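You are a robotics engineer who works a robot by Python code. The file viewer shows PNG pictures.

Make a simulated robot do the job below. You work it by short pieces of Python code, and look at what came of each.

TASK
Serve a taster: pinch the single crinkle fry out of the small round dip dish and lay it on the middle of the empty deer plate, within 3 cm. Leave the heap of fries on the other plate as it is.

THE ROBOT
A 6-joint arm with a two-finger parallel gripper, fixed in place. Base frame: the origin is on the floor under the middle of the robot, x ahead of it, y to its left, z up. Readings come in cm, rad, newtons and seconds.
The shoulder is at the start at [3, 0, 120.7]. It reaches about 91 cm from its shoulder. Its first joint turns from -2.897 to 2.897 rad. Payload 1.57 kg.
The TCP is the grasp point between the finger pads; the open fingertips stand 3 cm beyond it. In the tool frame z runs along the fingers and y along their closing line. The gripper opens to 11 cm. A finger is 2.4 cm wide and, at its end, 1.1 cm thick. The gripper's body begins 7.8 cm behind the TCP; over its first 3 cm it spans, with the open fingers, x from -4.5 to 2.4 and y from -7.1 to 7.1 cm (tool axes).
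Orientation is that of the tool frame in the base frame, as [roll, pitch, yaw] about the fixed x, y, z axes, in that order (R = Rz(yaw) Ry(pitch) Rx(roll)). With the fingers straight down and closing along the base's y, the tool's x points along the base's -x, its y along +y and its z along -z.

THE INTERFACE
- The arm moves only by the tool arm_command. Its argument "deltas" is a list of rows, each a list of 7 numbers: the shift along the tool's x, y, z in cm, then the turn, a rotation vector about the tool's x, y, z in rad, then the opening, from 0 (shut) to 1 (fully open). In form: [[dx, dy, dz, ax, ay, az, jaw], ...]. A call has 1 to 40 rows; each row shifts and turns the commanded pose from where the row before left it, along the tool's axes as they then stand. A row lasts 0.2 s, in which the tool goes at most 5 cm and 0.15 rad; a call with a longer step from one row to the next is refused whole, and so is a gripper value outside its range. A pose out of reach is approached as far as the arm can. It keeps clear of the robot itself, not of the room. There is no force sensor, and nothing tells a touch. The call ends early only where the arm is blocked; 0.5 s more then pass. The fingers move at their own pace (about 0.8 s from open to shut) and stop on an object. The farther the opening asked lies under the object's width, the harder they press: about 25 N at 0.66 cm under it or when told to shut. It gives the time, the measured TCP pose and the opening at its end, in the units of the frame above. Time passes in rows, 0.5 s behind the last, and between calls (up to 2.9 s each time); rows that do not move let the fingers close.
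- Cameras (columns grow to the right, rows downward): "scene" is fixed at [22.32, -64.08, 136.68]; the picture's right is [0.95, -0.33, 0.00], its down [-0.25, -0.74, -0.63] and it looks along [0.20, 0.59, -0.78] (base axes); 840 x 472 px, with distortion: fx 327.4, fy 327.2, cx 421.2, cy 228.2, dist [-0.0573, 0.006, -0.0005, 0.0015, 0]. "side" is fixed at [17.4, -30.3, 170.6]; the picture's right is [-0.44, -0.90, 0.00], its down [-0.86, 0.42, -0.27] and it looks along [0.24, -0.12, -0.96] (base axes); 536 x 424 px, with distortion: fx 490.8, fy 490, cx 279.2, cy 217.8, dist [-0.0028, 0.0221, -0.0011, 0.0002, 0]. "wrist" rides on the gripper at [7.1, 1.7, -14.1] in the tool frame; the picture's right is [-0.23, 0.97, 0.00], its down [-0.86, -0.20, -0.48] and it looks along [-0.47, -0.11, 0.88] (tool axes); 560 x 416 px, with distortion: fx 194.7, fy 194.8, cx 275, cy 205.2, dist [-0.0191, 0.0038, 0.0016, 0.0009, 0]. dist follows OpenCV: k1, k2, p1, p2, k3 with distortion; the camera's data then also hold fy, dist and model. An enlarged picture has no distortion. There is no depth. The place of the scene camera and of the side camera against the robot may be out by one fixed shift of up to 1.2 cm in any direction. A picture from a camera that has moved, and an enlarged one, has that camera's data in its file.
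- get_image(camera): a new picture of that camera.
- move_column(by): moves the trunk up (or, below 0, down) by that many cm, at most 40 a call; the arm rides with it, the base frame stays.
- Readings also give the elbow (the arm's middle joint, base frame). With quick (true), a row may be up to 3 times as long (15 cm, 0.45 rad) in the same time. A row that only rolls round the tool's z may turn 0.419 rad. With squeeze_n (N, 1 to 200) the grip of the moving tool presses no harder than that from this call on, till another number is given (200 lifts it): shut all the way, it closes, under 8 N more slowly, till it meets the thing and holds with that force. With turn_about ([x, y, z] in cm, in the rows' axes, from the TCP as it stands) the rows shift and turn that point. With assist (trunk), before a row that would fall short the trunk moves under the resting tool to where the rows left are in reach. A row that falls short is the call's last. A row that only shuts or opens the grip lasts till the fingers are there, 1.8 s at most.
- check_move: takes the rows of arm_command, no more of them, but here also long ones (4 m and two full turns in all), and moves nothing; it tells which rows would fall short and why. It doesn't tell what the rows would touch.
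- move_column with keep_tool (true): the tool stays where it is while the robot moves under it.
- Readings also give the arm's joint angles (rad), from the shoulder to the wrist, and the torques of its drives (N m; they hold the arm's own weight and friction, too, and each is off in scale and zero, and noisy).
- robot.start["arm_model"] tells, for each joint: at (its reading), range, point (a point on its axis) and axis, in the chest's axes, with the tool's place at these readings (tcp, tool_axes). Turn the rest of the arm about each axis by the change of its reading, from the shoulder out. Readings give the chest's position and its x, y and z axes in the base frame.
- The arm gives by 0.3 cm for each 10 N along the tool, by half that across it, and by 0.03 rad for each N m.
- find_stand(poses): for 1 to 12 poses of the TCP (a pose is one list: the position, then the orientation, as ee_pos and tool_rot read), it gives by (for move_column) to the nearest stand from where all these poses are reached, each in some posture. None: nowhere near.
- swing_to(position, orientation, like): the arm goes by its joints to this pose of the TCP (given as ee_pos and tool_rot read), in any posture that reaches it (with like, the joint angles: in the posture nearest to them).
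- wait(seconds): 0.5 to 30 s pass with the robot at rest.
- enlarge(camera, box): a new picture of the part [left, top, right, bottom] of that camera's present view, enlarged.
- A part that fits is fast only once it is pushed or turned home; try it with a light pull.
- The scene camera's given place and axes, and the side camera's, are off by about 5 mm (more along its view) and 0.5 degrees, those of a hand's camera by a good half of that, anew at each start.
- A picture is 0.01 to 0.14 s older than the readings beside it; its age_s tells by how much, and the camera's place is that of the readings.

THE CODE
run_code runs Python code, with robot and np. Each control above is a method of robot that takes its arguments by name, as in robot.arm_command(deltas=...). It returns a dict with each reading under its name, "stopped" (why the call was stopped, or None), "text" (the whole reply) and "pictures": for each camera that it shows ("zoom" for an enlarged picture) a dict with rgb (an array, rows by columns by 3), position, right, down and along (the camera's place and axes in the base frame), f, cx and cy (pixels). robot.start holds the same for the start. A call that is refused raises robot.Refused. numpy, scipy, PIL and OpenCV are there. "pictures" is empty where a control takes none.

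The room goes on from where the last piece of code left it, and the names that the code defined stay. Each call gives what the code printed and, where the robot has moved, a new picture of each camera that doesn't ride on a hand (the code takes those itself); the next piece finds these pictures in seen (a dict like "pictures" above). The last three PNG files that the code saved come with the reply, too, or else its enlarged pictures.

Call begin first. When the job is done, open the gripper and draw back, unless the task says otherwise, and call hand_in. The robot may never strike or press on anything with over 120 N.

Request:
begin()

```text
The code runs in /workdir/runs/start0.
clock: 0.0
ee_pos: [38.18, -19.25, 113.01]
tool_rot: [3.141, -0.001, -3.141]
width: 10.99
joint angles: [0.501, 0.257, 0.0, 1.941, -0.3, 1.107, -0.801]
joint torques: [0.21, -13.27, 0.66, -6.31, -0.08, 0.12, 0.03]
elbow: [13.62, -5.85, 153.15]
trunk travel left (down, up): [-20.0, 39.0]
chest position: [0.08, -0.01, 120.68]
chest axes: [[1.0, 0.0002, 0.0], [-0.0002, 1.0, 0.0], [0.0, 0.0, 1.0]]
at 0 s; pictures: scene, side
```

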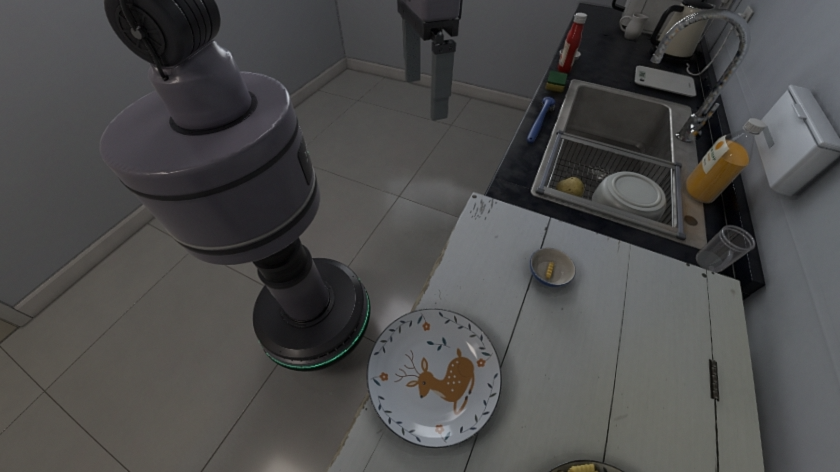

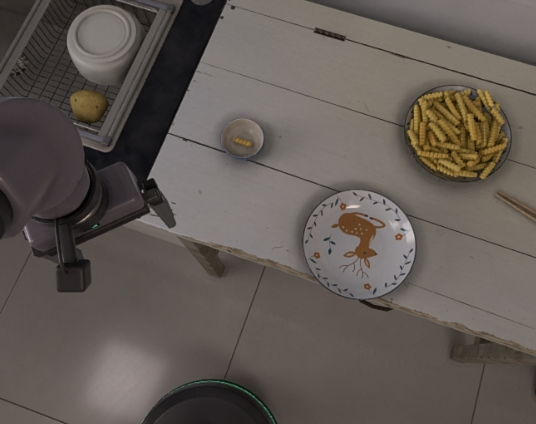

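```python
print(robot.start.keys())
print(robot.start['arm_model'])
for k,v in robot.start['pictures'].items():
    print(k,{a:b for a,b in v.items() if a!='rgb'})
from PIL import Image
r=robot.get_image(camera='wrist'); w=r['pictures']['wrist']; print({a:b for a,b in w.items() if a!='rgb'})
Image.fromarray(w['rgb']).save('w.png')
z1=robot.enlarge(camera='scene',box=[510,230,600,305])['pictures']['zoom']
z2=robot.enlarge(camera='side',box=[200,100,290,175])['pictures']['zoom']
Image.fromarray(z1['rgb']).save('z1.png');Image.fromarray(z2['rgb']).save('z2.png')
for v in (z1,z2): print(v['rgb'].shape,{a:b for a,b in v.items() if a!='rgb'})
```

```text
dict_keys(['stopped', 'text', 'clock', 'ee_pos', 'tool_rot', 'width', 'joint angles', 'joint torques', 'elbow', 'trunk travel left (down, up)', 'chest position', 'chest axes', 'pictures', 'arm_model'])
{'at': [0.50143, 0.25674, 0.0, 1.94063, -0.29932, 1.10584, -0.80111], 'range': [[-2.86234, 2.86234], [-1.46608, 2.05949], [0.0, 0.0], [0.03491, 2.56563], [-2.86234, 2.86234], [-2.86234, 2.86234], [-3.00197, 3.00197]], 'point': [[3.0, 0.0, -16.19], [3.0, 0.0, 0.0], [5.29, -1.26, 9.96], [13.74, -5.89, 32.27], [22.82, -10.86, 29.28], [38.12, -19.25, 16.65], [38.12, -19.25, 9.65]], 'axis': [[0.0, 0.0, -1.0], [0.4807, 0.8769, 0.0], [0.0, 0.0, 0.0], [0.4807, 0.8769, 0.0], [0.7103, -0.3894, -0.5864], [0.6217, 0.6028, -0.5002], [0.0, 0.0, -1.0]], 'slides': [False, False, False, False, False, False, False], 'tcp': [38.12, -19.25, -7.65], 'tool_axes': [[-1.0, -0.0002, 0.0], [-0.0002, 1.0, 0.0], [0.0, 0.0, -1.0]]}
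scene {'position': array([ 22.32, -64.08, 136.68]), 'right': array([ 0.9452, -0.3265,  0.    ]), 'down': array([-0.2548, -0.7378, -0.6251]), 'along': array([ 0.2041,  0.5908, -0.7806]), 'f': 327.4, 'cx': 421.2, 'cy': 228.2, 'fy': 327.2, 'dist': array([-0.0573,  0.006 , -0.0005,  0.0015,  0.    ]), 'model': 'radial', 'age_s': 0.057}
wrist {'position': array([ 30.89, -17.57, 127.18]), 'right': array([ 2.269e-01,  9.739e-01, -2.000e-04]), 'down': array([ 0.8556, -0.1992,  0.4778]), 'along': array([ 0.4652, -0.1086, -0.8785]), 'f': 194.7, 'cx': 275.0, 'cy': 205.2, 'fy': 194.8, 'dist': array([-0.0191,  0.0038,  0.0016,  0.0009,  0.    ]), 'model': 'radial', 'age_s': 0.053}
side {'position': array([ 17.4, -30.3, 170.6]), 'right': array([-0.4411, -0.8975,  0.    ]), 'down': array([-0.8634,  0.4244, -0.273 ]), 'along': array([ 0.245 , -0.1204, -0.962 ]), 'f': 490.8, 'cx': 279.2, 'cy': 217.8, 'fy': 490.0, 'dist': array([-0.0028,  0.0221, -0.0011,  0.0002,  0.    ]), 'model': 'radial', 'age_s': 0.078}
{'position': array([ 30.89, -17.57, 127.18]), 'right': array([ 2.269e-01,  9.739e-01, -2.000e-04]), 'down': array([ 0.8556, -0.1992,  0.4778]), 'along': array([ 0.4652, -0.1086, -0.8785]), 'f': 194.7, 'cx': 275.0, 'cy': 205.2, 'fy': 194.8, 'dist': array([-0.0191,  0.0038,  0.0016,  0.0009,  0.    ]), 'model': 'radial', 'age_s': 0.053}
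(475, 840, 3) {'position': array([ 22.32, -64.08, 136.68]), 'right': array([ 0.9452, -0.3265,  0.    ]), 'down': array([-0.2548, -0.7378, -0.6251]), 'along': array([ 0.2041,  0.5908, -0.7806]), 'f': 2027.5, 'cx': -419.5, 'cy': -11.2, 'age_s': 0.057}
(421, 536, 3) {'position': array([ 17.4, -30.3, 170.6]), 'right': array([-0.4411, -0.8975,  0.    ]), 'down': array([-0.8634,  0.4244, -0.273 ]), 'along': array([ 0.245 , -0.1204, -0.962 ]), 'f': 2753.3, 'cx': 459.8, 'cy': 661.2, 'age_s': 0.078}
at 0 s; pictures: w.png, z1.png, z2.png
```

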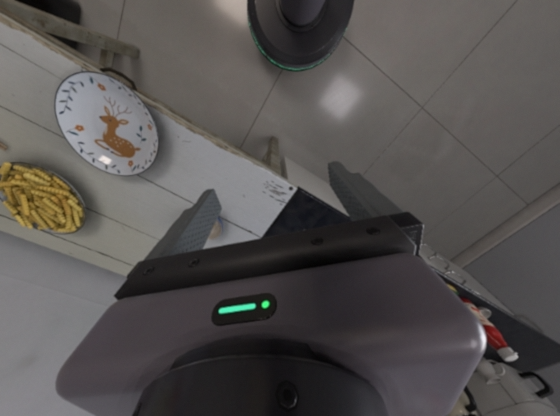

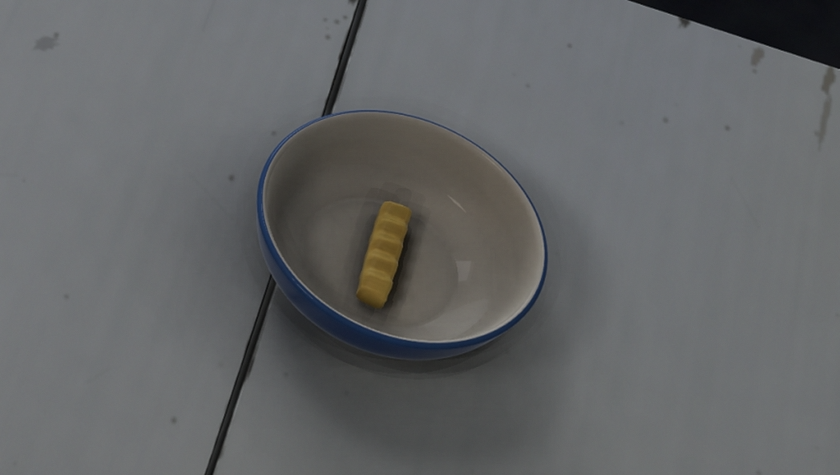

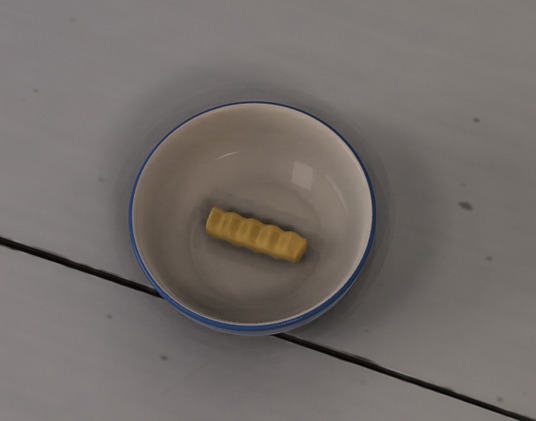

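```python
import cv2
from scipy.spatial.transform import Rotation as Rot
def ray(p,u,v):
    if 'dist' in p:
        K=np.array([[p['f'],0,p['cx']],[0,p.get('fy',p['f']),p['cy']],[0,0,1]])
        x,y=cv2.undistortPoints(np.array([[[u,v]]],float),K,np.array(p['dist'],float))[0,0]
    else: x,y=(u-p['cx'])/p['f'],(v-p['cy'])/p['f']
    d=p['along']+x*p['right']+y*p['down']
    return np.array(p['position'],float),d/np.linalg.norm(d)
def tri(*rays):
    A=np.zeros((3,3));b=np.zeros(3)
    for o,d in rays:
        M=np.eye(3)-np.outer(d,d);A+=M;b+=M@o
    x=np.linalg.solve(A,b)
    return x.round(2),[round(np.linalg.norm(np.cross(x-o,d)),2) for o,d in rays]
def onz(r,z):
    o,d=r; return (o+d*(z-o[2])/d[2]).round(2)
def proj(p,X):
    d=np.array(X,float)-p['position']
    c=np.array([d@p['right'],d@p['down'],d@p['along']])
    if 'dist' in p:
        K=np.array([[p['f'],0,p['cx']],[0,p.get('fy',p['f']),p['cy']],[0,0,1]])
        return cv2.projectPoints(c[None],np.zeros(3),np.zeros(3),K,np.array(p['dist'],float))[0][0,0]
    return np.array([p['cx']+p['f']*c[0]/c[2],p['cy']+p['f']*c[1]/c[2]])
print('end+y',tri(ray(z1,396,208),ray(z2,213,220)))
print('end-y',tri(ray(z1,372,296),ray(z2,301,247)))
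print('mid',tri(ray(z1,384,252),ray(z2,257,233)))
print('rim c',tri(ray(z1,403,227),ray(z2,253,214)))
S=robot.start['pictures']
print('corner',tri(ray(S['scene'],473,193),ray(S['side'],144,182)))
print('hinge',tri(ray(S['scene'],714,380),ray(S['side'],330,34)))
z3=robot.enlarge(camera='scene',box=[355,295,515,460])['pictures']['zoom']
z4=robot.enlarge(camera='side',box=[290,180,430,315])['pictures']['zoom']
Image.fromarray(z3['rgb']).save('z3.png');Image.fromarray(z4['rgb']).save('z4.png')
```

```text
end+y (array([ 57.18, -40.44,  83.84]), [np.float64(0.16), np.float64(0.16)])
end-y (array([ 55.03, -42.75,  83.52]), [np.float64(0.22), np.float64(0.22)])
mid (array([ 56.12, -41.6 ,  83.66]), [np.float64(0.2), np.float64(0.2)])
rim c (array([ 56.25, -41.61,  85.01]), [np.float64(0.17), np.float64(0.17)])
corner (array([ 51.32, -21.82,  88.86]), [np.float64(3.06), np.float64(3.06)])
hinge (array([ 70.57, -68.14,  82.88]), [np.float64(0.17), np.float64(0.17)])
at 0 s; pictures: z3.png, z4.png
```

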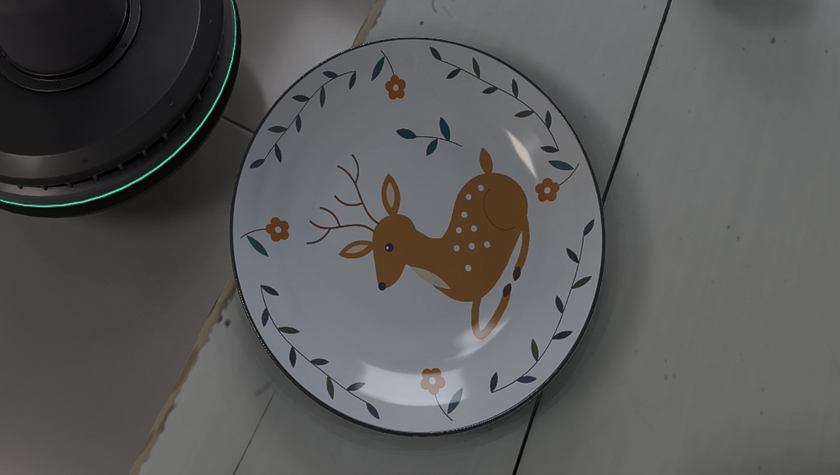

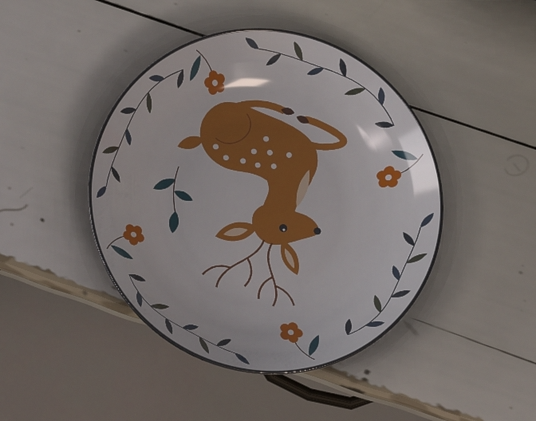

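```python
pts={'eye':((389,247),(283,228)),'nose':((382,286),(317,231)),'f1':((395,88),(133,234)),'f2':((547,190),(214,83)),'f3':((432,381),(388,177)),'f4':((277,229),(291,332)),'hoof':((507,289),(303,119)),'dot':((468,268),(289,155))}
for k,(a,b) in pts.items(): print(k,tri(ray(z3,*a),ray(z4,*b)))
from scipy.optimize import least_squares
def fitc(obs,x0):
    def res(x):
        out=[]
        for p,uv in obs:
            for u,v in uv:
                o,d=ray(p,u,v); q=o+d*(x[2]-o[2])/d[2]
                out.append(np.hypot(q[0]-x[0],q[1]-x[1])-x[3])
        return out
    s=least_squares(res,x0); return s.x.round(2),np.round(s.fun,2)
print(fitc([(z3,[(412,38),(231,230),(604,240),(425,435),(300,82),(555,115),(560,365),(290,380)]),(z4,[(240,29),(90,190),(442,205),(280,373),(135,80),(385,85),(400,318),(145,320)])],[35,-54,85,11]))
print(fitc([(z1,[(365,111),(258,200),(547,255),(440,344),(300,130),(480,150),(510,322),(310,296)]),(z2,[(252,102),(129,215),(375,210),(255,328),(170,130),(340,132),(338,292),(165,296)])],[56,-41,86,4]))
```

```text
eye (array([ 26.83, -52.38,  82.65]), [np.float64(0.03), np.float64(0.03)])
nose (array([ 25.82, -54.09,  82.6 ]), [np.float64(0.02), np.float64(0.02)])
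f1 (array([ 30.18, -44.18,  83.47]), [np.float64(0.12), np.float64(0.12)])
f2 (array([ 36.24, -52.69,  83.62]), [np.float64(0.05), np.float64(0.05)])
f3 (array([ 26.72, -59.17,  83.47]), [np.float64(0.01), np.float64(0.01)])
f4 (array([ 21.23, -49.66,  83.51]), [np.float64(0.06), np.float64(0.06)])
hoof (array([ 32.07, -56.52,  83.12]), [np.float64(0.01), np.float64(0.01)])
dot (array([ 30.56, -54.81,  82.72]), [np.float64(0.02), np.float64(0.02)])
(array([ 28.63, -51.73,  85.07,  10.04]), array([ 0.09,  0.03,  0.02, -0.01, -0.05, -0.29, -0.09,  0.06,  0.22,
        0.03,  0.07, -0.03,  0.13, -0.1 , -0.01, -0.05]))
(array([ 56.22, -41.57,  85.13,   4.14]), array([-0.06,  0.26, -0.18, -0.06,  0.04, -0.28, -0.19,  0.17,  0.21,
        0.04,  0.02, -0.15,  0.24,  0.21, -0.17, -0.1 ]))
at 0 s; pictures: none, as the robot has not moved
```

```python
state={'r':robot.start,'jaw':1.0}
def RR(r): return Rot.from_euler('xyz',r['tool_rot']).as_matrix()
def Rdown(deg): return Rot.from_euler('z',deg,degrees=True).as_matrix()@np.diag([-1.,1,-1])
def rows_to(p,R,jaw,step=3.0,astep=0.12):
    r=state['r'];p0=np.array(r['ee_pos'],float);R0=RR(r)
    rv=Rot.from_matrix(R0.T@R).as_rotvec();d=np.array(p,float)-p0
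    n=int(max(1,np.ceil(np.linalg.norm(d)/step),np.ceil(np.linalg.norm(rv)/astep)))
    rows=[];Rc=R0
    for i in range(n):
        rows.append([*map(float,Rc.T@d/n),*map(float,rv/n),float(jaw)]);Rc=Rc@Rot.from_rotvec(rv/n).as_matrix()
    return rows
def show(r):
    print({k:r[k] for k in ('ee_pos','tool_rot','width','stopped','joint angles','joint torques','elbow') if k in r})
def go(p,R,jaw=None,step=3.0,**kw):
    if jaw is not None: state['jaw']=jaw
    r=robot.arm_command(deltas=rows_to(p,R,state['jaw'],step),**kw);state['r']=r;show(r);return r
def wr(name='w.png',box=None):
    p=(robot.get_image(camera='wrist')['pictures']['wrist'] if box is None else robot.enlarge(camera='wrist',box=box)['pictures']['zoom'])
    Image.fromarray(p['rgb']).save(name);return p
def en(cam,box,name):
    p=robot.enlarge(camera=cam,box=[int(b) for b in box])['pictures']['zoom'];Image.fromarray(p['rgb']).save(name);return p
Rg=Rdown(47)
rows=rows_to([56.1,-41.6,100],Rg,1.0)
print(robot.check_move(deltas=rows)['text'])
print(robot.find_stand(poses=[[56.1,-41.6,86,*Rot.from_matrix(Rg).as_euler('xyz')],[28.6,-51.8,86,*Rot.from_matrix(Rg).as_euler('xyz')]])['text'])
go([56.1,-41.6,100],Rg,1.0)
wa=wr()
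print(proj(wa,[56.1,-41.6,83.6]))
```

```text
would fall short: row 11 (row 11: the arm is stretched; short by 1.1 cm and 0.017 rad; no clear posture reaches the last pose from here; it does with the tool turned by [-0.175, -0.192, 0.0] rad about the base axes; with assist the robot looks for a place from which the rows are in reach)
by: None
{'ee_pos': [55.23, -40.61, 100.37], 'tool_rot': [-3.141, -0.002, -2.346], 'width': 10.99, 'stopped': None, 'joint angles': [0.661, 1.421, 0.0, 0.216, -0.572, 1.82, -2.026], 'joint torques': [0.05, -27.15, 0.53, -7.46, -0.03, 0.02, 0.08], 'elbow': [30.23, -21.34, 123.21]}
[267.21183423 153.40493129]
at 3 s; pictures: scene, side, w.png
```

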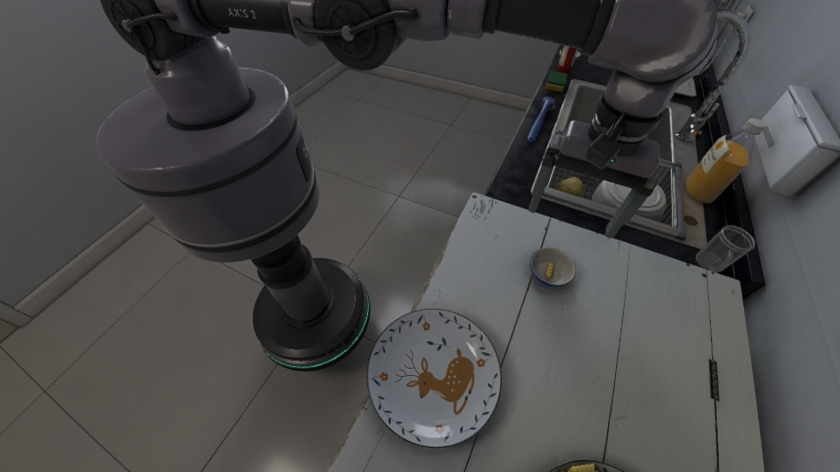

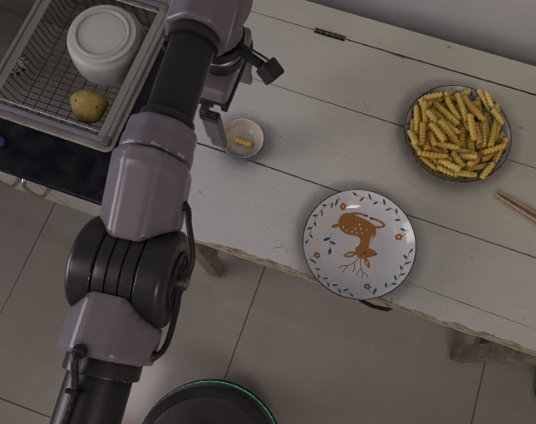

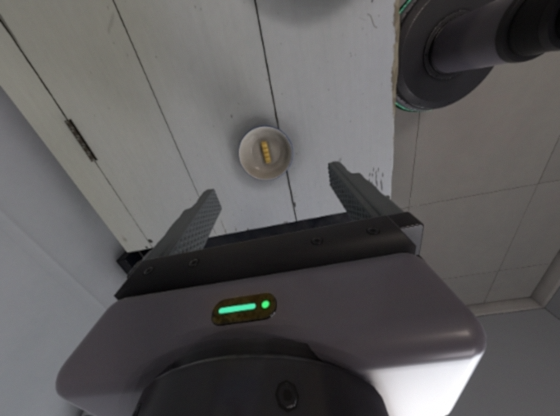

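```python
za=wr('za.png',[225,115,305,190])
rad=np.array([53.1,-41.6,0]);rad/=np.linalg.norm(rad)
def Rlean(deg,lean):
    ax=np.cross([0,0,-1],rad)
    return Rot.from_rotvec(ax*np.radians(lean)).as_matrix()@Rdown(deg)
def eul(R): return [float(a) for a in Rot.from_matrix(R).as_euler('xyz')]
for l in (2,3,4,5,6,8):
    R=Rlean(47,l)
    print(l,R[:,2].round(3),robot.find_stand(poses=[[56.1,-41.6,85.8,*eul(R)],[56.1,-41.6,94,*eul(R)]])['text'])
print(state['r']['text'])
print(onz(ray(S['scene'],473,193),82.3),onz(ray(S['scene'],330,470),82.3))
```

```text
2 [ 0.027 -0.022 -0.999] by: None
3 [ 0.041 -0.032 -0.999] by: None
4 [ 0.055 -0.043 -0.998] by: None
5 [ 0.069 -0.054 -0.996] by: None
6 [ 0.082 -0.064 -0.995] by: None
8 [ 0.11  -0.086 -0.99 ] by: None
clock: 2.8
ee_pos: [55.23, -40.61, 100.37]
tool_rot: [-3.141, -0.002, -2.346]
width: 10.99
joint angles: [0.661, 1.421, 0.0, 0.216, -0.572, 1.82, -2.026]
joint torques: [0.05, -27.15, 0.53, -7.46, -0.03, 0.02, 0.08]
elbow: [30.23, -21.34, 123.21]
out of reach, approached as far as the arm can: row 11 (row 11: the arm is stretched; short by 1.1 cm and 0.035 rad)
joints allow a turn about the tool's z of: [5.061, -0.873]
trunk travel left (down, up): [-20.0, 39.0]
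chest position: [-0.06, -0.02, 121.65]
chest axes: [[1.0, 0.0, 0.0002], [0.0, 1.0, -0.0001], [-0.0002, 0.0001, 1.0]]
[ 51.39 -16.92  82.3 ] [ 10.84 -58.95  82.3 ]
at 3 s; pictures: scene, side, za.png
```

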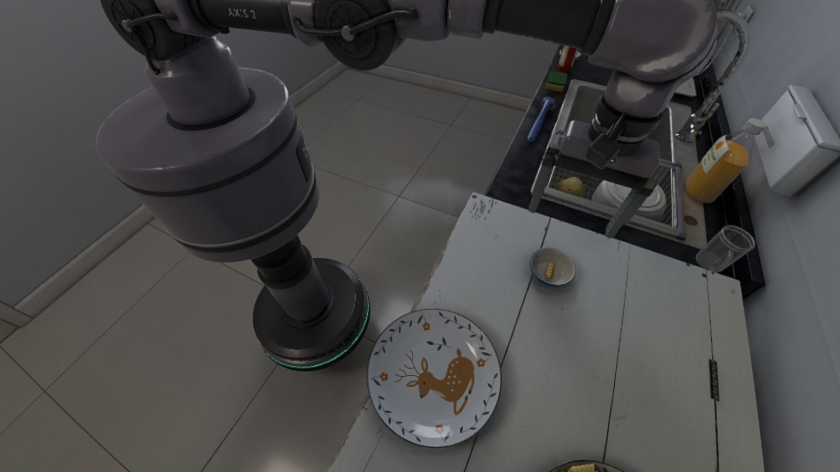

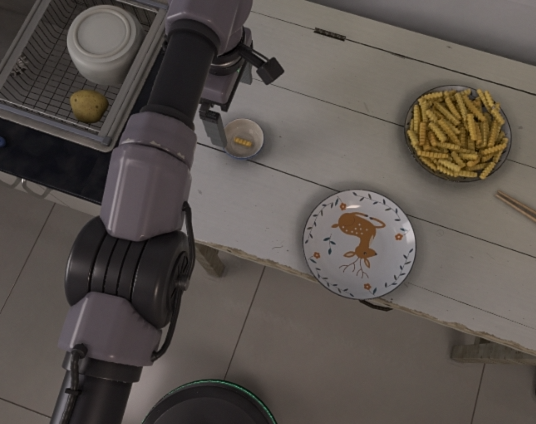

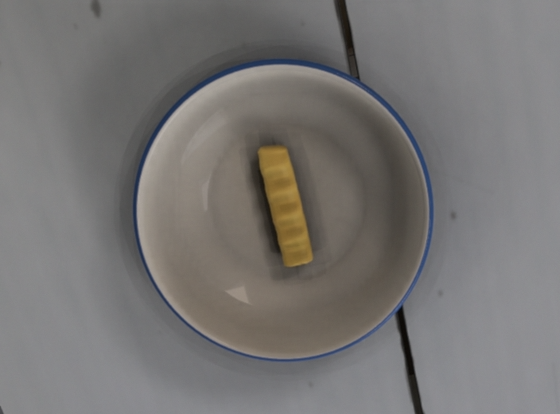

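```python
print(tri(ray(za,285,207),ray(z1,384,252),ray(z2,257,233)))
print(tri(ray(za,273,152),ray(z1,372,296),ray(z2,301,247)),tri(ray(za,297,260),ray(z1,396,208),ray(z2,213,220)))
for z in (83.3,83.7): print(onz(ray(za,285,207),z),onz(ray(za,272,146),z),onz(ray(za,298,266),z))
for l in (6,8,10,12,15,20):
    R=Rlean(47,l)
    print(l,robot.find_stand(poses=[[56.1,-41.6,85.8,*eul(R)]])['text'])
for l in (3,4,5,6,8,10):
    R=Rlean(47,l)
    print(l,robot.check_move(deltas=rows_to([56.1,-41.6,97],R,1.0))['text'])
```

```text
(array([ 56.07, -41.71,  83.72]), [np.float64(0.18), np.float64(0.23), np.float64(0.22)])
(array([ 54.96, -42.83,  83.61]), [np.float64(0.12), np.float64(0.23), np.float64(0.23)]) (array([ 57.16, -40.57,  83.87]), [np.float64(0.24), np.float64(0.22), np.float64(0.19)])
[ 56.14 -41.85  83.3 ] [ 54.87 -43.04  83.3 ] [ 57.43 -40.62  83.3 ]
[ 56.05 -41.89  83.7 ] [ 54.8  -43.06  83.7 ] [ 57.33 -40.68  83.7 ]
6 by: None
8 by: None
10 by: None
12 by: -10.0
15 by: -10.0
20 by: -10.0
3 every row is in reach
4 every row is in reach
5 every row is in reach
6 every row is in reach
8 every row is in reach
10 every row is in reach
at 3 s; pictures: scene, side
```

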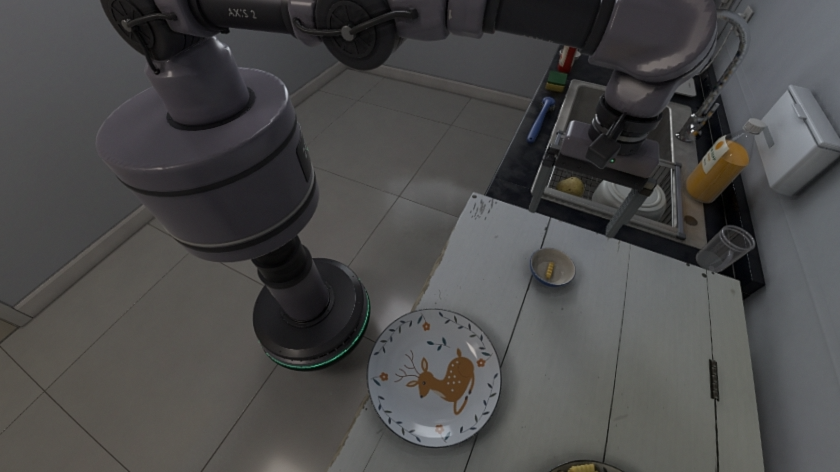

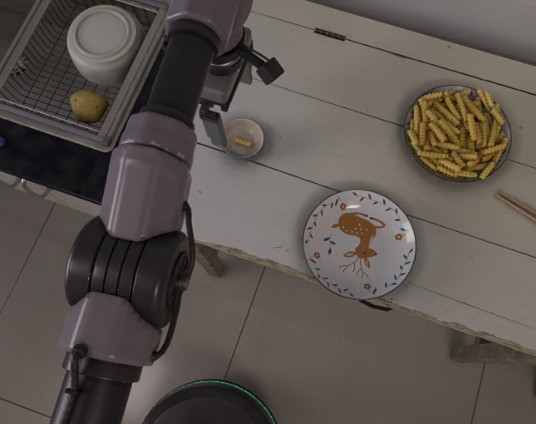

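```python
Rg=Rlean(46,6)
F=np.array([56.08,-41.8,83.6])
go([54.3,-40.4,98],Rg,0.23)
r=robot.move_column(by=-9,keep_tool=True);state['r']=r;print(r['text'])
wb=wr('w.png')
zs=en('scene',[490,150,650,300],'zs.png')
zb=wr('zb.png',[215,110,345,260])
```

```text
{'ee_pos': [54.37, -40.63, 98.11], 'tool_rot': [-3.037, 0.01, -2.338], 'width': 2.58, 'stopped': None, 'joint angles': [0.668, 1.133, 0.0, 0.883, -0.326, 1.197, -1.801], 'joint torques': [0.51, -24.54, 0.74, -7.36, -0.18, 0.08, -0.04], 'elbow': [28.64, -20.04, 132.61]}
clock: 6.0
ee_pos: [54.37, -40.4, 98.19]
tool_rot: [-3.037, 0.01, -2.338]
width: 2.58
joint angles: [0.668, 1.03, 0.0, 0.81, -0.403, 1.415, -1.874]
joint torques: [0.16, -24.48, 0.43, -7.59, -0.14, 0.02, 0.09]
elbow: [27.46, -19.49, 127.45]
trunk travel left (down, up): [-11.9, 47.1]
chest position: [0.03, -0.04, 112.69]
chest axes: [[1.0, 0.0, 0.0], [0.0, 1.0, 0.0], [0.0, 0.0, 1.0]]
at 6 s; pictures: scene, side, w.png, zs.png, zb.png
```

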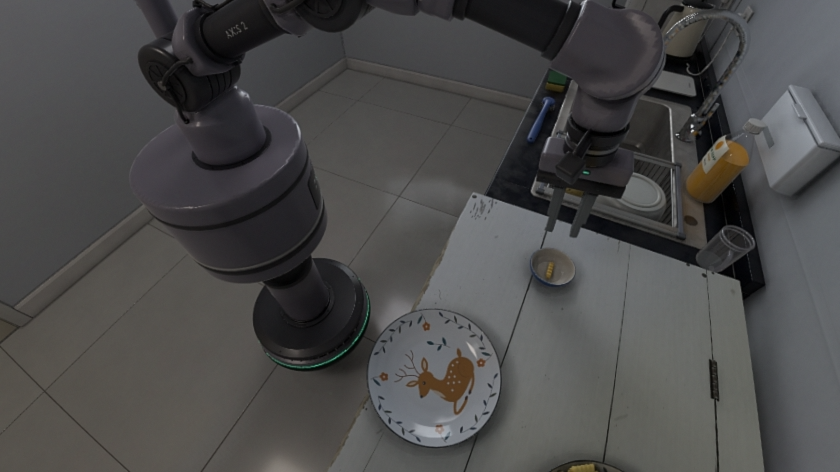

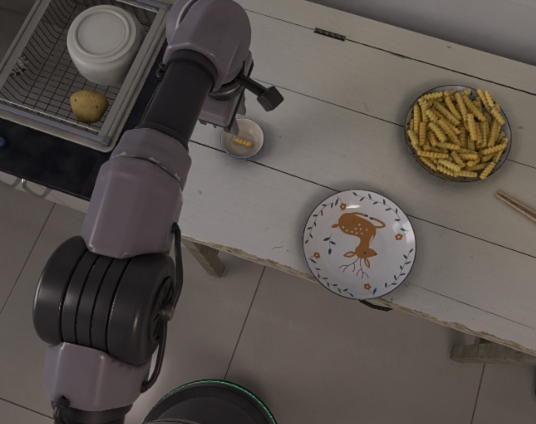

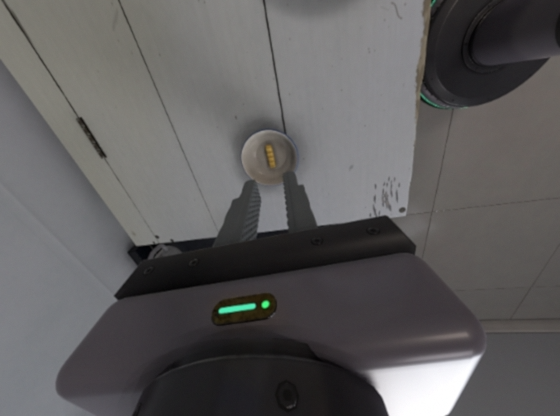

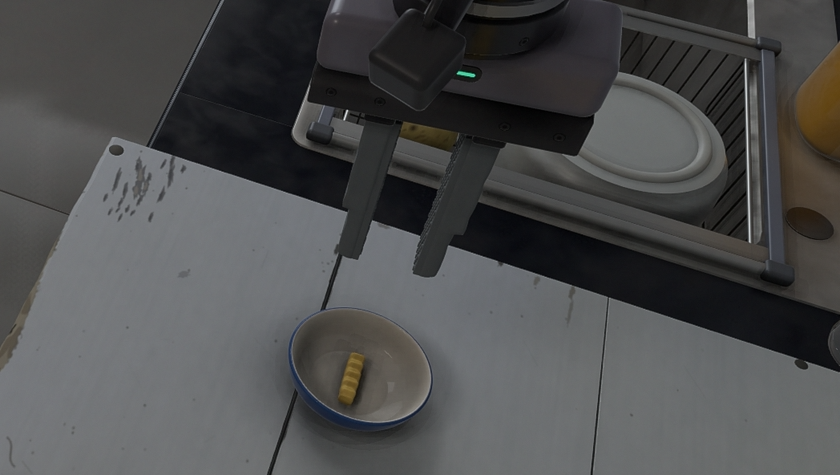

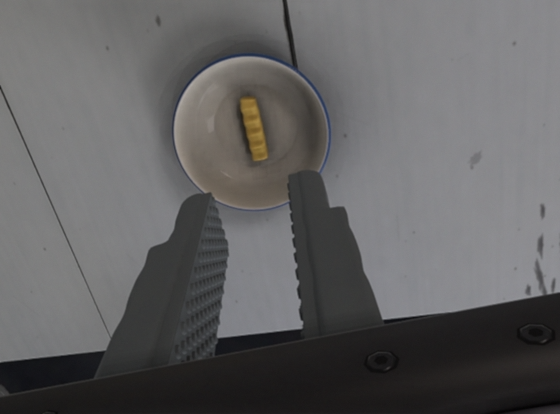

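```python
from PIL import ImageDraw
def tipgoal(T,R): return np.array(T,float)-3*R[:,2]
def overlay(p,name,extra=(),sc=1):
    r=state['r'];R=RR(r);P=np.array(r['ee_pos']);w=r['width']/2
    im=Image.fromarray(p['rgb']);im=im.resize((im.width*sc,im.height*sc),Image.LANCZOS);d=ImageDraw.Draw(im)
    for s in (-1,1):
        q=[tuple((proj(p,P+R@np.array([x,s*y,3]))+.5)*sc) for x,y in ((1.2,w),(1.2,w+1.1),(-1.2,w+1.1),(-1.2,w),(1.2,w))]
        d.line(q,fill=(255,0,0))
    for X in extra:
        u,v=(proj(p,X)+.5)*sc;d.ellipse([u-2,v-2,u+2,v+2],outline=(0,255,0))
    im.save(name)
go(tipgoal([56.08,-41.8,89.5],Rg),Rg,step=2)
zs=en('scene',[505,205,605,300],'zs.png');overlay(zs,'zs.png',[F])
zb=wr('zb.png',[220,125,325,215]);overlay(zb,'zb.png',[F],2)
zd=en('side',[195,95,290,175],'zd.png');overlay(zd,'zd.png',[F],2)
```

```text
{'ee_pos': [55.7, -41.73, 92.4], 'tool_rot': [-3.039, 0.01, -2.338], 'width': 2.58, 'stopped': None, 'joint angles': [0.668, 1.203, 0.0, 0.646, -0.4, 1.408, -1.873], 'joint torques': [-0.15, -26.43, -0.03, -7.36, -0.08, 0.01, 0.01], 'elbow': [29.04, -20.69, 121.62]}
at 7 s; pictures: scene, side, zs.png, zb.png, zd.png
```

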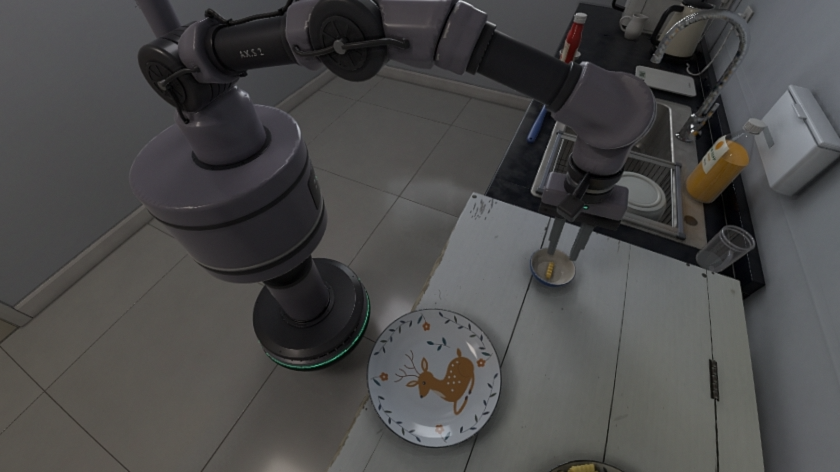

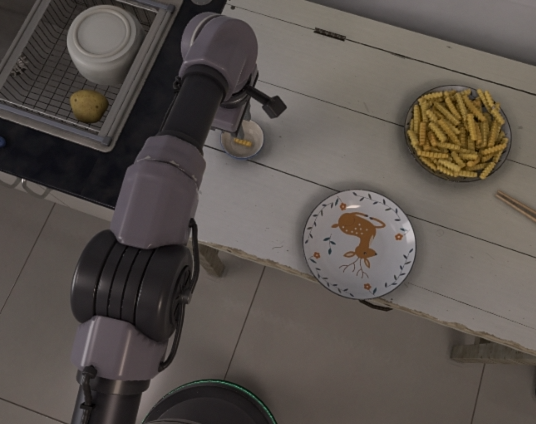

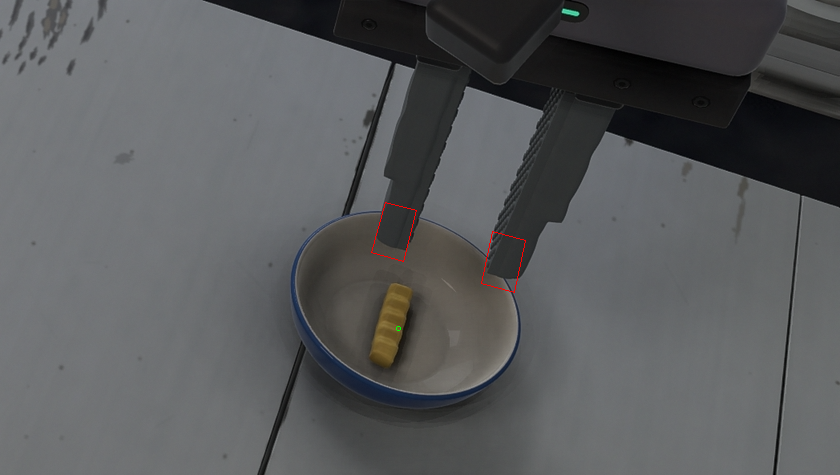

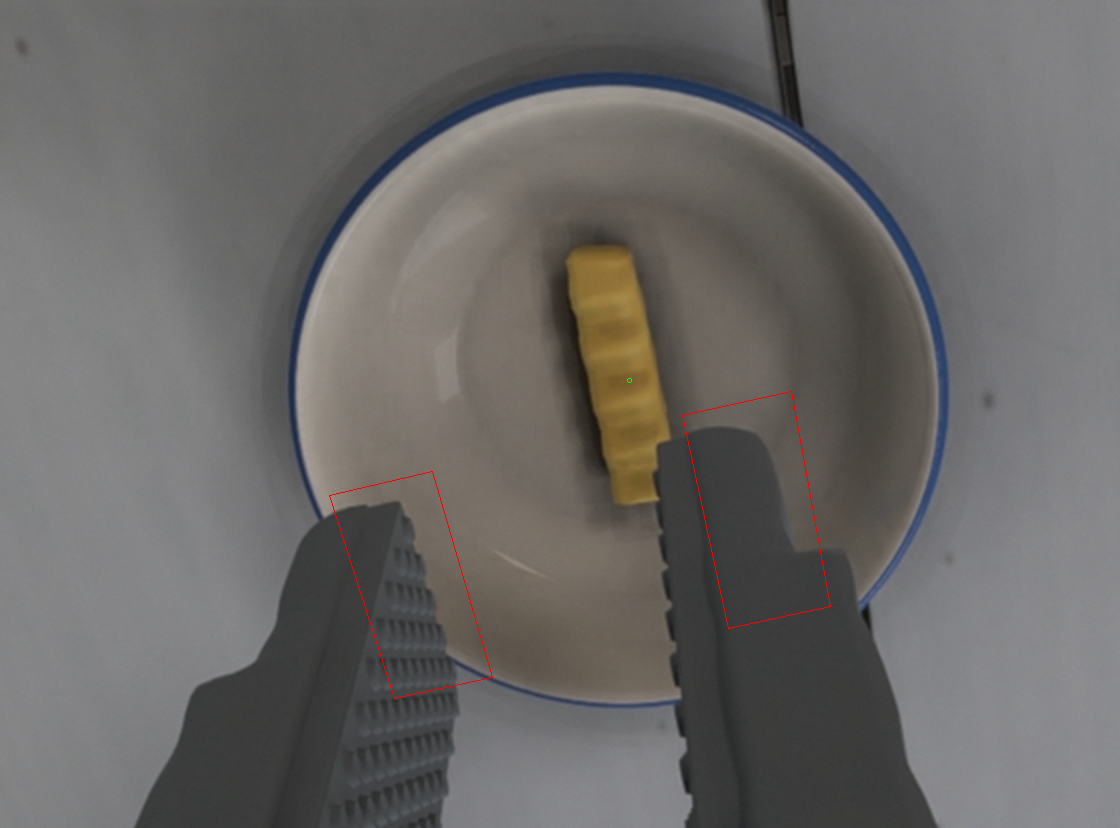

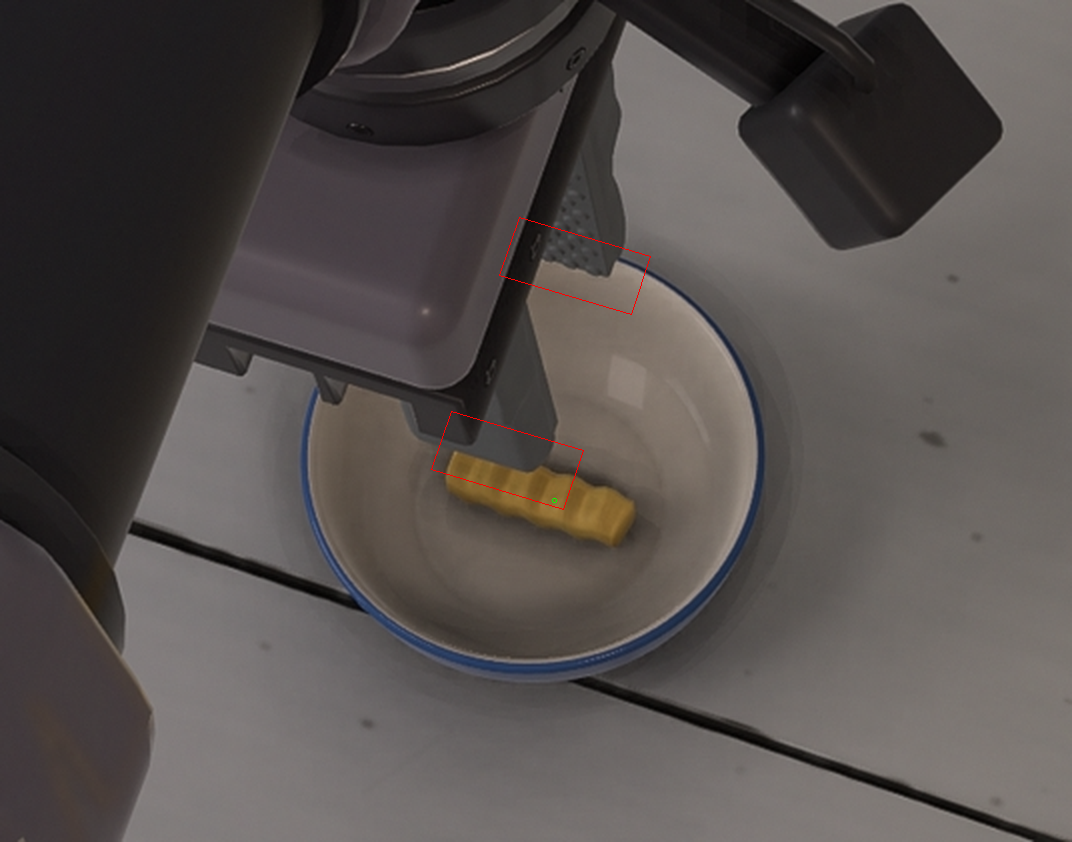

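```python
r=state['r'];R=RR(r);P=np.array(r['ee_pos'])
def loc(X): return (R.T@(np.array(X)-P)).round(2)
a=tri(ray(zs,486,272),ray(zb,200,251),ray(zd,305,138));print(a,loc(a[0]))
b=tri(ray(zs,407,250),ray(zb,329,221.5),ray(zd,278,214));print(b,loc(b[0]))
for nm,c in {'sw':(0,1),'sd':(0,2)}.items():
    ra=[ray(zs,486,272),ray(zb,200,251),ray(zd,305,138)];rb=[ray(zs,407,250),ray(zb,329,221.5),ray(zd,278,214)]
    rf=[ray(zs,390,325),ray(zb,309,187),ray(zd,270,249)]
    print(nm,[ (loc(tri(*[q[i] for i in c])[0]),tri(*[q[i] for i in c])) for q in (ra,rb,rf)])
f=tri(ray(zs,390,325),ray(zb,309,187),ray(zd,270,249));print(f,loc(f[0]))
print(tri(ray(za,285,207),ray(zb,309,187)))
print(fitc([(zb,np.array([(615,76),(292,380),(944,390),(625,705),(400,160),(830,155),(870,595),(475,668)])/2),(zs,[(380,212),(292,275),(519,325),(430,395),(325,226),(470,245),(490,380),(335,358)]),(zd,np.array([(304,450),(761,450),(530,668),(700,305),(700,612),(370,608)])/2)],[56,-41,86,4]))
# table marks
print('spot',tri(ray(zs,124,157),ray(zb,988/2,400/2)))
```

```text
(array([ 56.39, -43.63,  89.94]), [np.float64(0.21), np.float64(0.18), np.float64(0.23)]) [ 0.91 -1.55  2.62]
(array([ 54.58, -41.72,  89.37]), [np.float64(0.15), np.float64(0.22), np.float64(0.15)]) [0.8  1.12 2.92]
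sw [(array([ 1.27, -1.42,  2.18]), (array([ 56.01, -43.76,  90.36]), [np.float64(0.12), np.float64(0.12)])), (array([1.18, 1.16, 2.37]), (array([ 54.24, -41.93,  89.91]), [np.float64(0.14), np.float64(0.14)])), (array([0.07, 0.68, 8.51]), (array([ 55.85, -41.85,  83.86]), [np.float64(0.21), np.float64(0.21)]))]
sd [(array([ 0.8 , -1.52,  2.68]), (array([ 56.45, -43.53,  89.88]), [np.float64(0.2), np.float64(0.2)])), (array([0.69, 1.18, 2.91]), (array([ 54.61, -41.6 ,  89.38]), [np.float64(0.1), np.float64(0.1)])), (array([-0.34,  0.74,  8.95]), (array([ 56.13, -41.55,  83.43]), [np.float64(0.16), np.float64(0.16)]))]
(array([ 56.15, -41.68,  83.41]), [np.float64(0.23), np.float64(0.25), np.float64(0.17)]) [-0.26  0.63  8.98]
(array([ 56.1 , -41.91,  83.54]), [np.float64(0.04), np.float64(0.04)])
(array([ 56.02, -41.68,  85.3 ,   4.06]), array([ 0.09,  0.18, -0.21, -0.09,  0.1 , -0.04, -0.24, -0.01,  0.06,
        0.25, -0.1 , -0.12,  0.14, -0.11, -0.13,  0.05,  0.26, -0.13,
       -0.14,  0.17, -0.03,  0.05]))
spot (array([ 49.82, -36.84,  88.8 ]), [np.float64(3.66), np.float64(3.66)])
at 7 s; pictures: none, as the robot has not moved
```

```python
F=P+R@np.array([-0.3,0.86,9.2]);print(F)
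Rg=Rlean(46,4)
print(robot.check_move(deltas=rows_to(tipgoal([F[0],F[1],82.6],Rg),Rg,0.19,1.5))['text'])
go(tipgoal([F[0],F[1],87.5],Rg),Rg,0.19,step=1)
go(tipgoal([F[0],F[1],85.0],Rg),Rg,0.19,step=0.7)
def look():
    global zs,zb,zd
    zs=en('scene',[520,232,590,295],'zs.png');overlay(zs,'zs.png',[F])
    zb=wr('zb.png',[220,135,325,225]);overlay(zb,'zb.png',[F],2)
    zd=en('side',[200,100,285,172],'zd.png');overlay(zd,'zd.png',[F],2)
    r=state['r'];print('tip',(np.array(r['ee_pos'])+3*RR(r)[:,2]).round(2))
look()
```

```text
[ 56.03478649 -41.5077373   83.16376065]
every row is in reach
{'ee_pos': [55.86, -41.15, 90.45], 'tool_rot': [-3.069, 0.008, -2.341], 'width': 2.06, 'stopped': None, 'joint angles': [0.661, 1.26, 0.0, 0.585, -0.417, 1.45, -1.881], 'joint torques': [0.26, -27.1, 0.34, -6.9, -0.04, -0.01, -0.02], 'elbow': [29.98, -20.78, 119.83]}
{'ee_pos': [56.05, -41.49, 88.01], 'tool_rot': [-3.07, 0.008, -2.338], 'width': 2.06, 'stopped': None, 'joint angles': [0.665, 1.309, 0.0, 0.56, -0.405, 1.419, -1.873], 'joint torques': [0.18, -26.73, 0.14, -7.25, -0.09, 0.0, 0.07], 'elbow': [29.81, -21.39, 118.14]}
tip [ 56.22 -41.62  85.02]
at 9 s; pictures: scene, side, zs.png, zb.png, zd.png
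```

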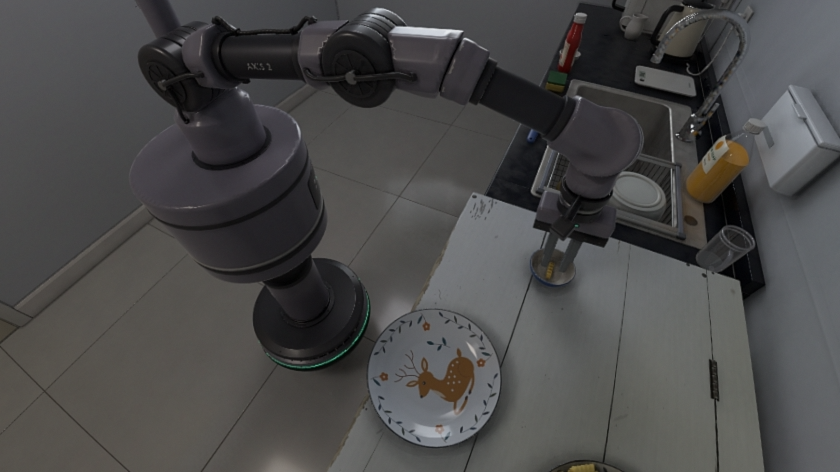

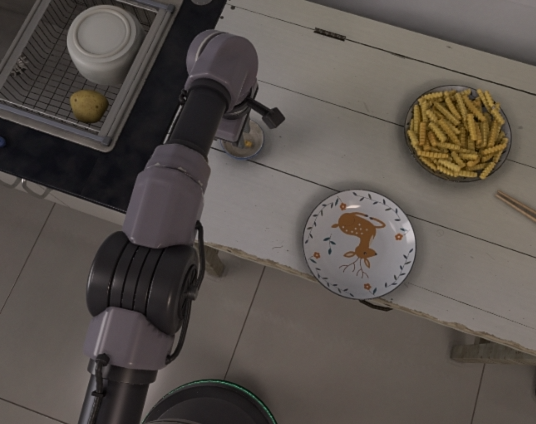

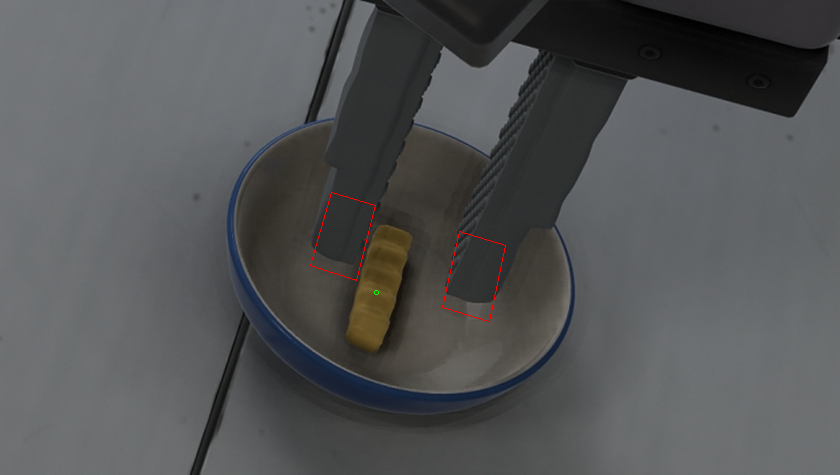

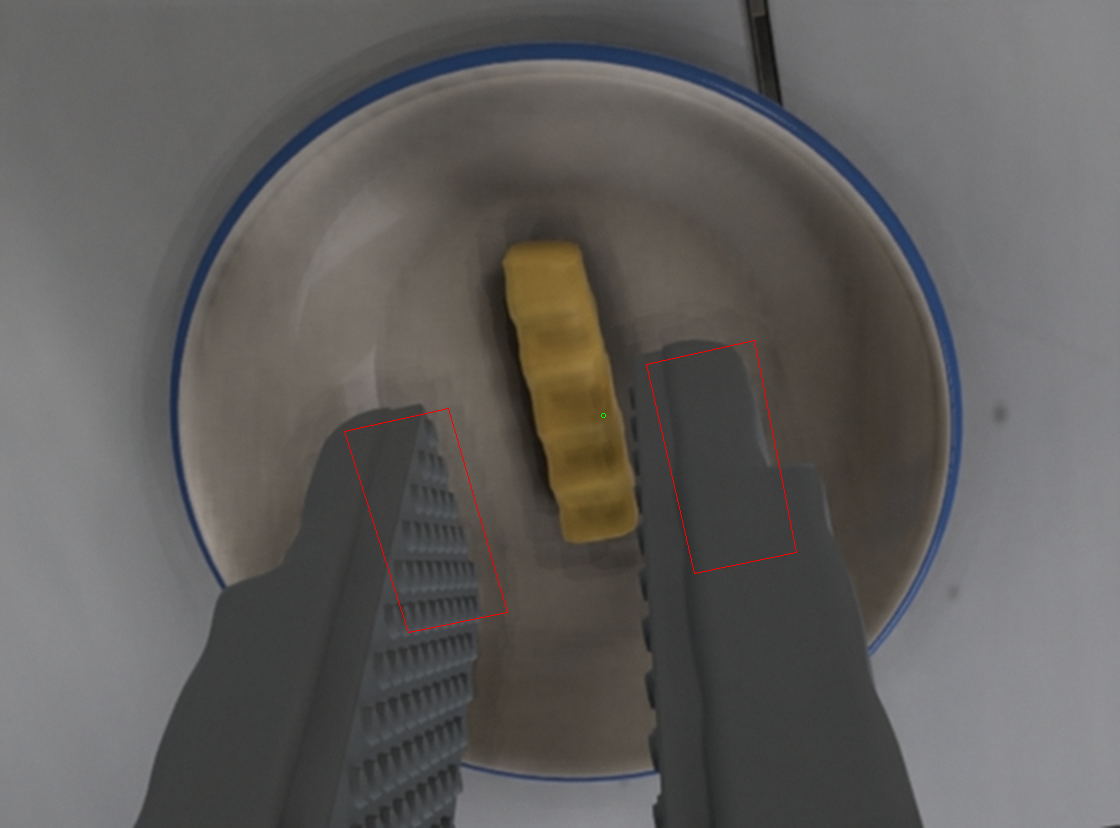

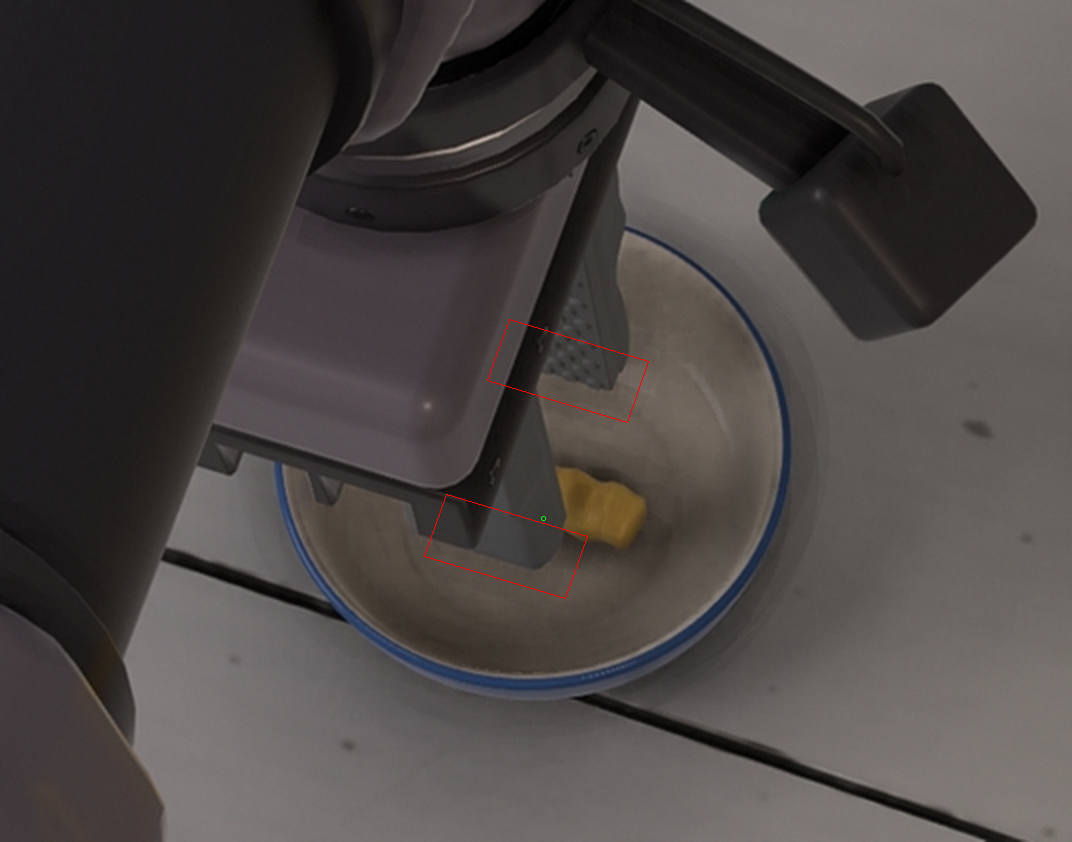

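```python
r=state['r'];R=RR(r);P=np.array(r['ee_pos'])
print('cam in tool',loc(zb['position']))
ra=[ray(zs,447,294),ray(zb,211,202),ray(zd,306,194.5)];rb=[ray(zs,353,264),ray(zb,320,177),ray(zd,283,264)]
rf=[ray(zs,367,335),ray(zb,272,133),ray(zd,310,251)]
rm=[ray(zs,380,288),ray(zb,286,195)]
for nm,c in {'sw':(0,1),'sd':(0,2),'all':(0,1,2)}.items():
    print(nm,[ (loc(tri(*[q[i] for i in c])[0]),tri(*[q[i] for i in c])[1]) for q in (ra,rb,rf)])
print(loc(tri(*rm)[0]),tri(*rm))
```

```text
cam in tool [  7.25   1.84 -14.02]
sw [(array([ 1.79, -0.97,  1.61]), [np.float64(0.05), np.float64(0.05)]), (array([1.78, 1.17, 1.64]), [np.float64(0.11), np.float64(0.11)]), (array([2.21, 0.31, 3.7 ]), [np.float64(0.09), np.float64(0.09)])]
sd [(array([ 0.94, -1.19,  2.63]), [np.float64(0.17), np.float64(0.17)]), (array([0.92, 1.15, 2.74]), [np.float64(0.06), np.float64(0.06)]), (array([1.37, 0.06, 4.63]), [np.float64(0.3), np.float64(0.3)])]
all [(array([ 1.16, -1.17,  2.53]), [np.float64(0.15), np.float64(0.29), np.float64(0.29)]), (array([1.1 , 1.1 , 2.72]), [np.float64(0.14), np.float64(0.31), np.float64(0.2)]), (array([1.66, 0.13, 4.36]), [np.float64(0.22), np.float64(0.33), np.float64(0.45)])]
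[0.97 0.31 3.34] (array([ 55.34, -42.12,  84.65]), [np.float64(0.1), np.float64(0.1)])
at 9 s; pictures: none, as the robot has not moved
```

```python
def rel(rows,**kw):
    r=robot.arm_command(deltas=[[float(a) for a in q] for q in rows],**kw);state['r']=r;state['jaw']=rows[-1][6];show(r);return r
rel([[0,0.17,0.2,0,0,0,0.19]]+[[0,0,0.32,0,0,0,0.19]]*5)
look()
```

```text
{'ee_pos': [55.99, -41.51, 86.37], 'tool_rot': [-3.07, 0.008, -2.338], 'width': 2.06, 'stopped': None, 'joint angles': [0.667, 1.347, 0.0, 0.538, -0.398, 1.4, -1.866], 'joint torques': [0.13, -27.38, 0.38, -6.76, 0.0, -0.01, 0.04], 'elbow': [29.93, -21.36, 116.97]}
tip [ 56.16 -41.64  83.38]
at 11 s; pictures: scene, side, zs.png, zb.png, zd.png
```

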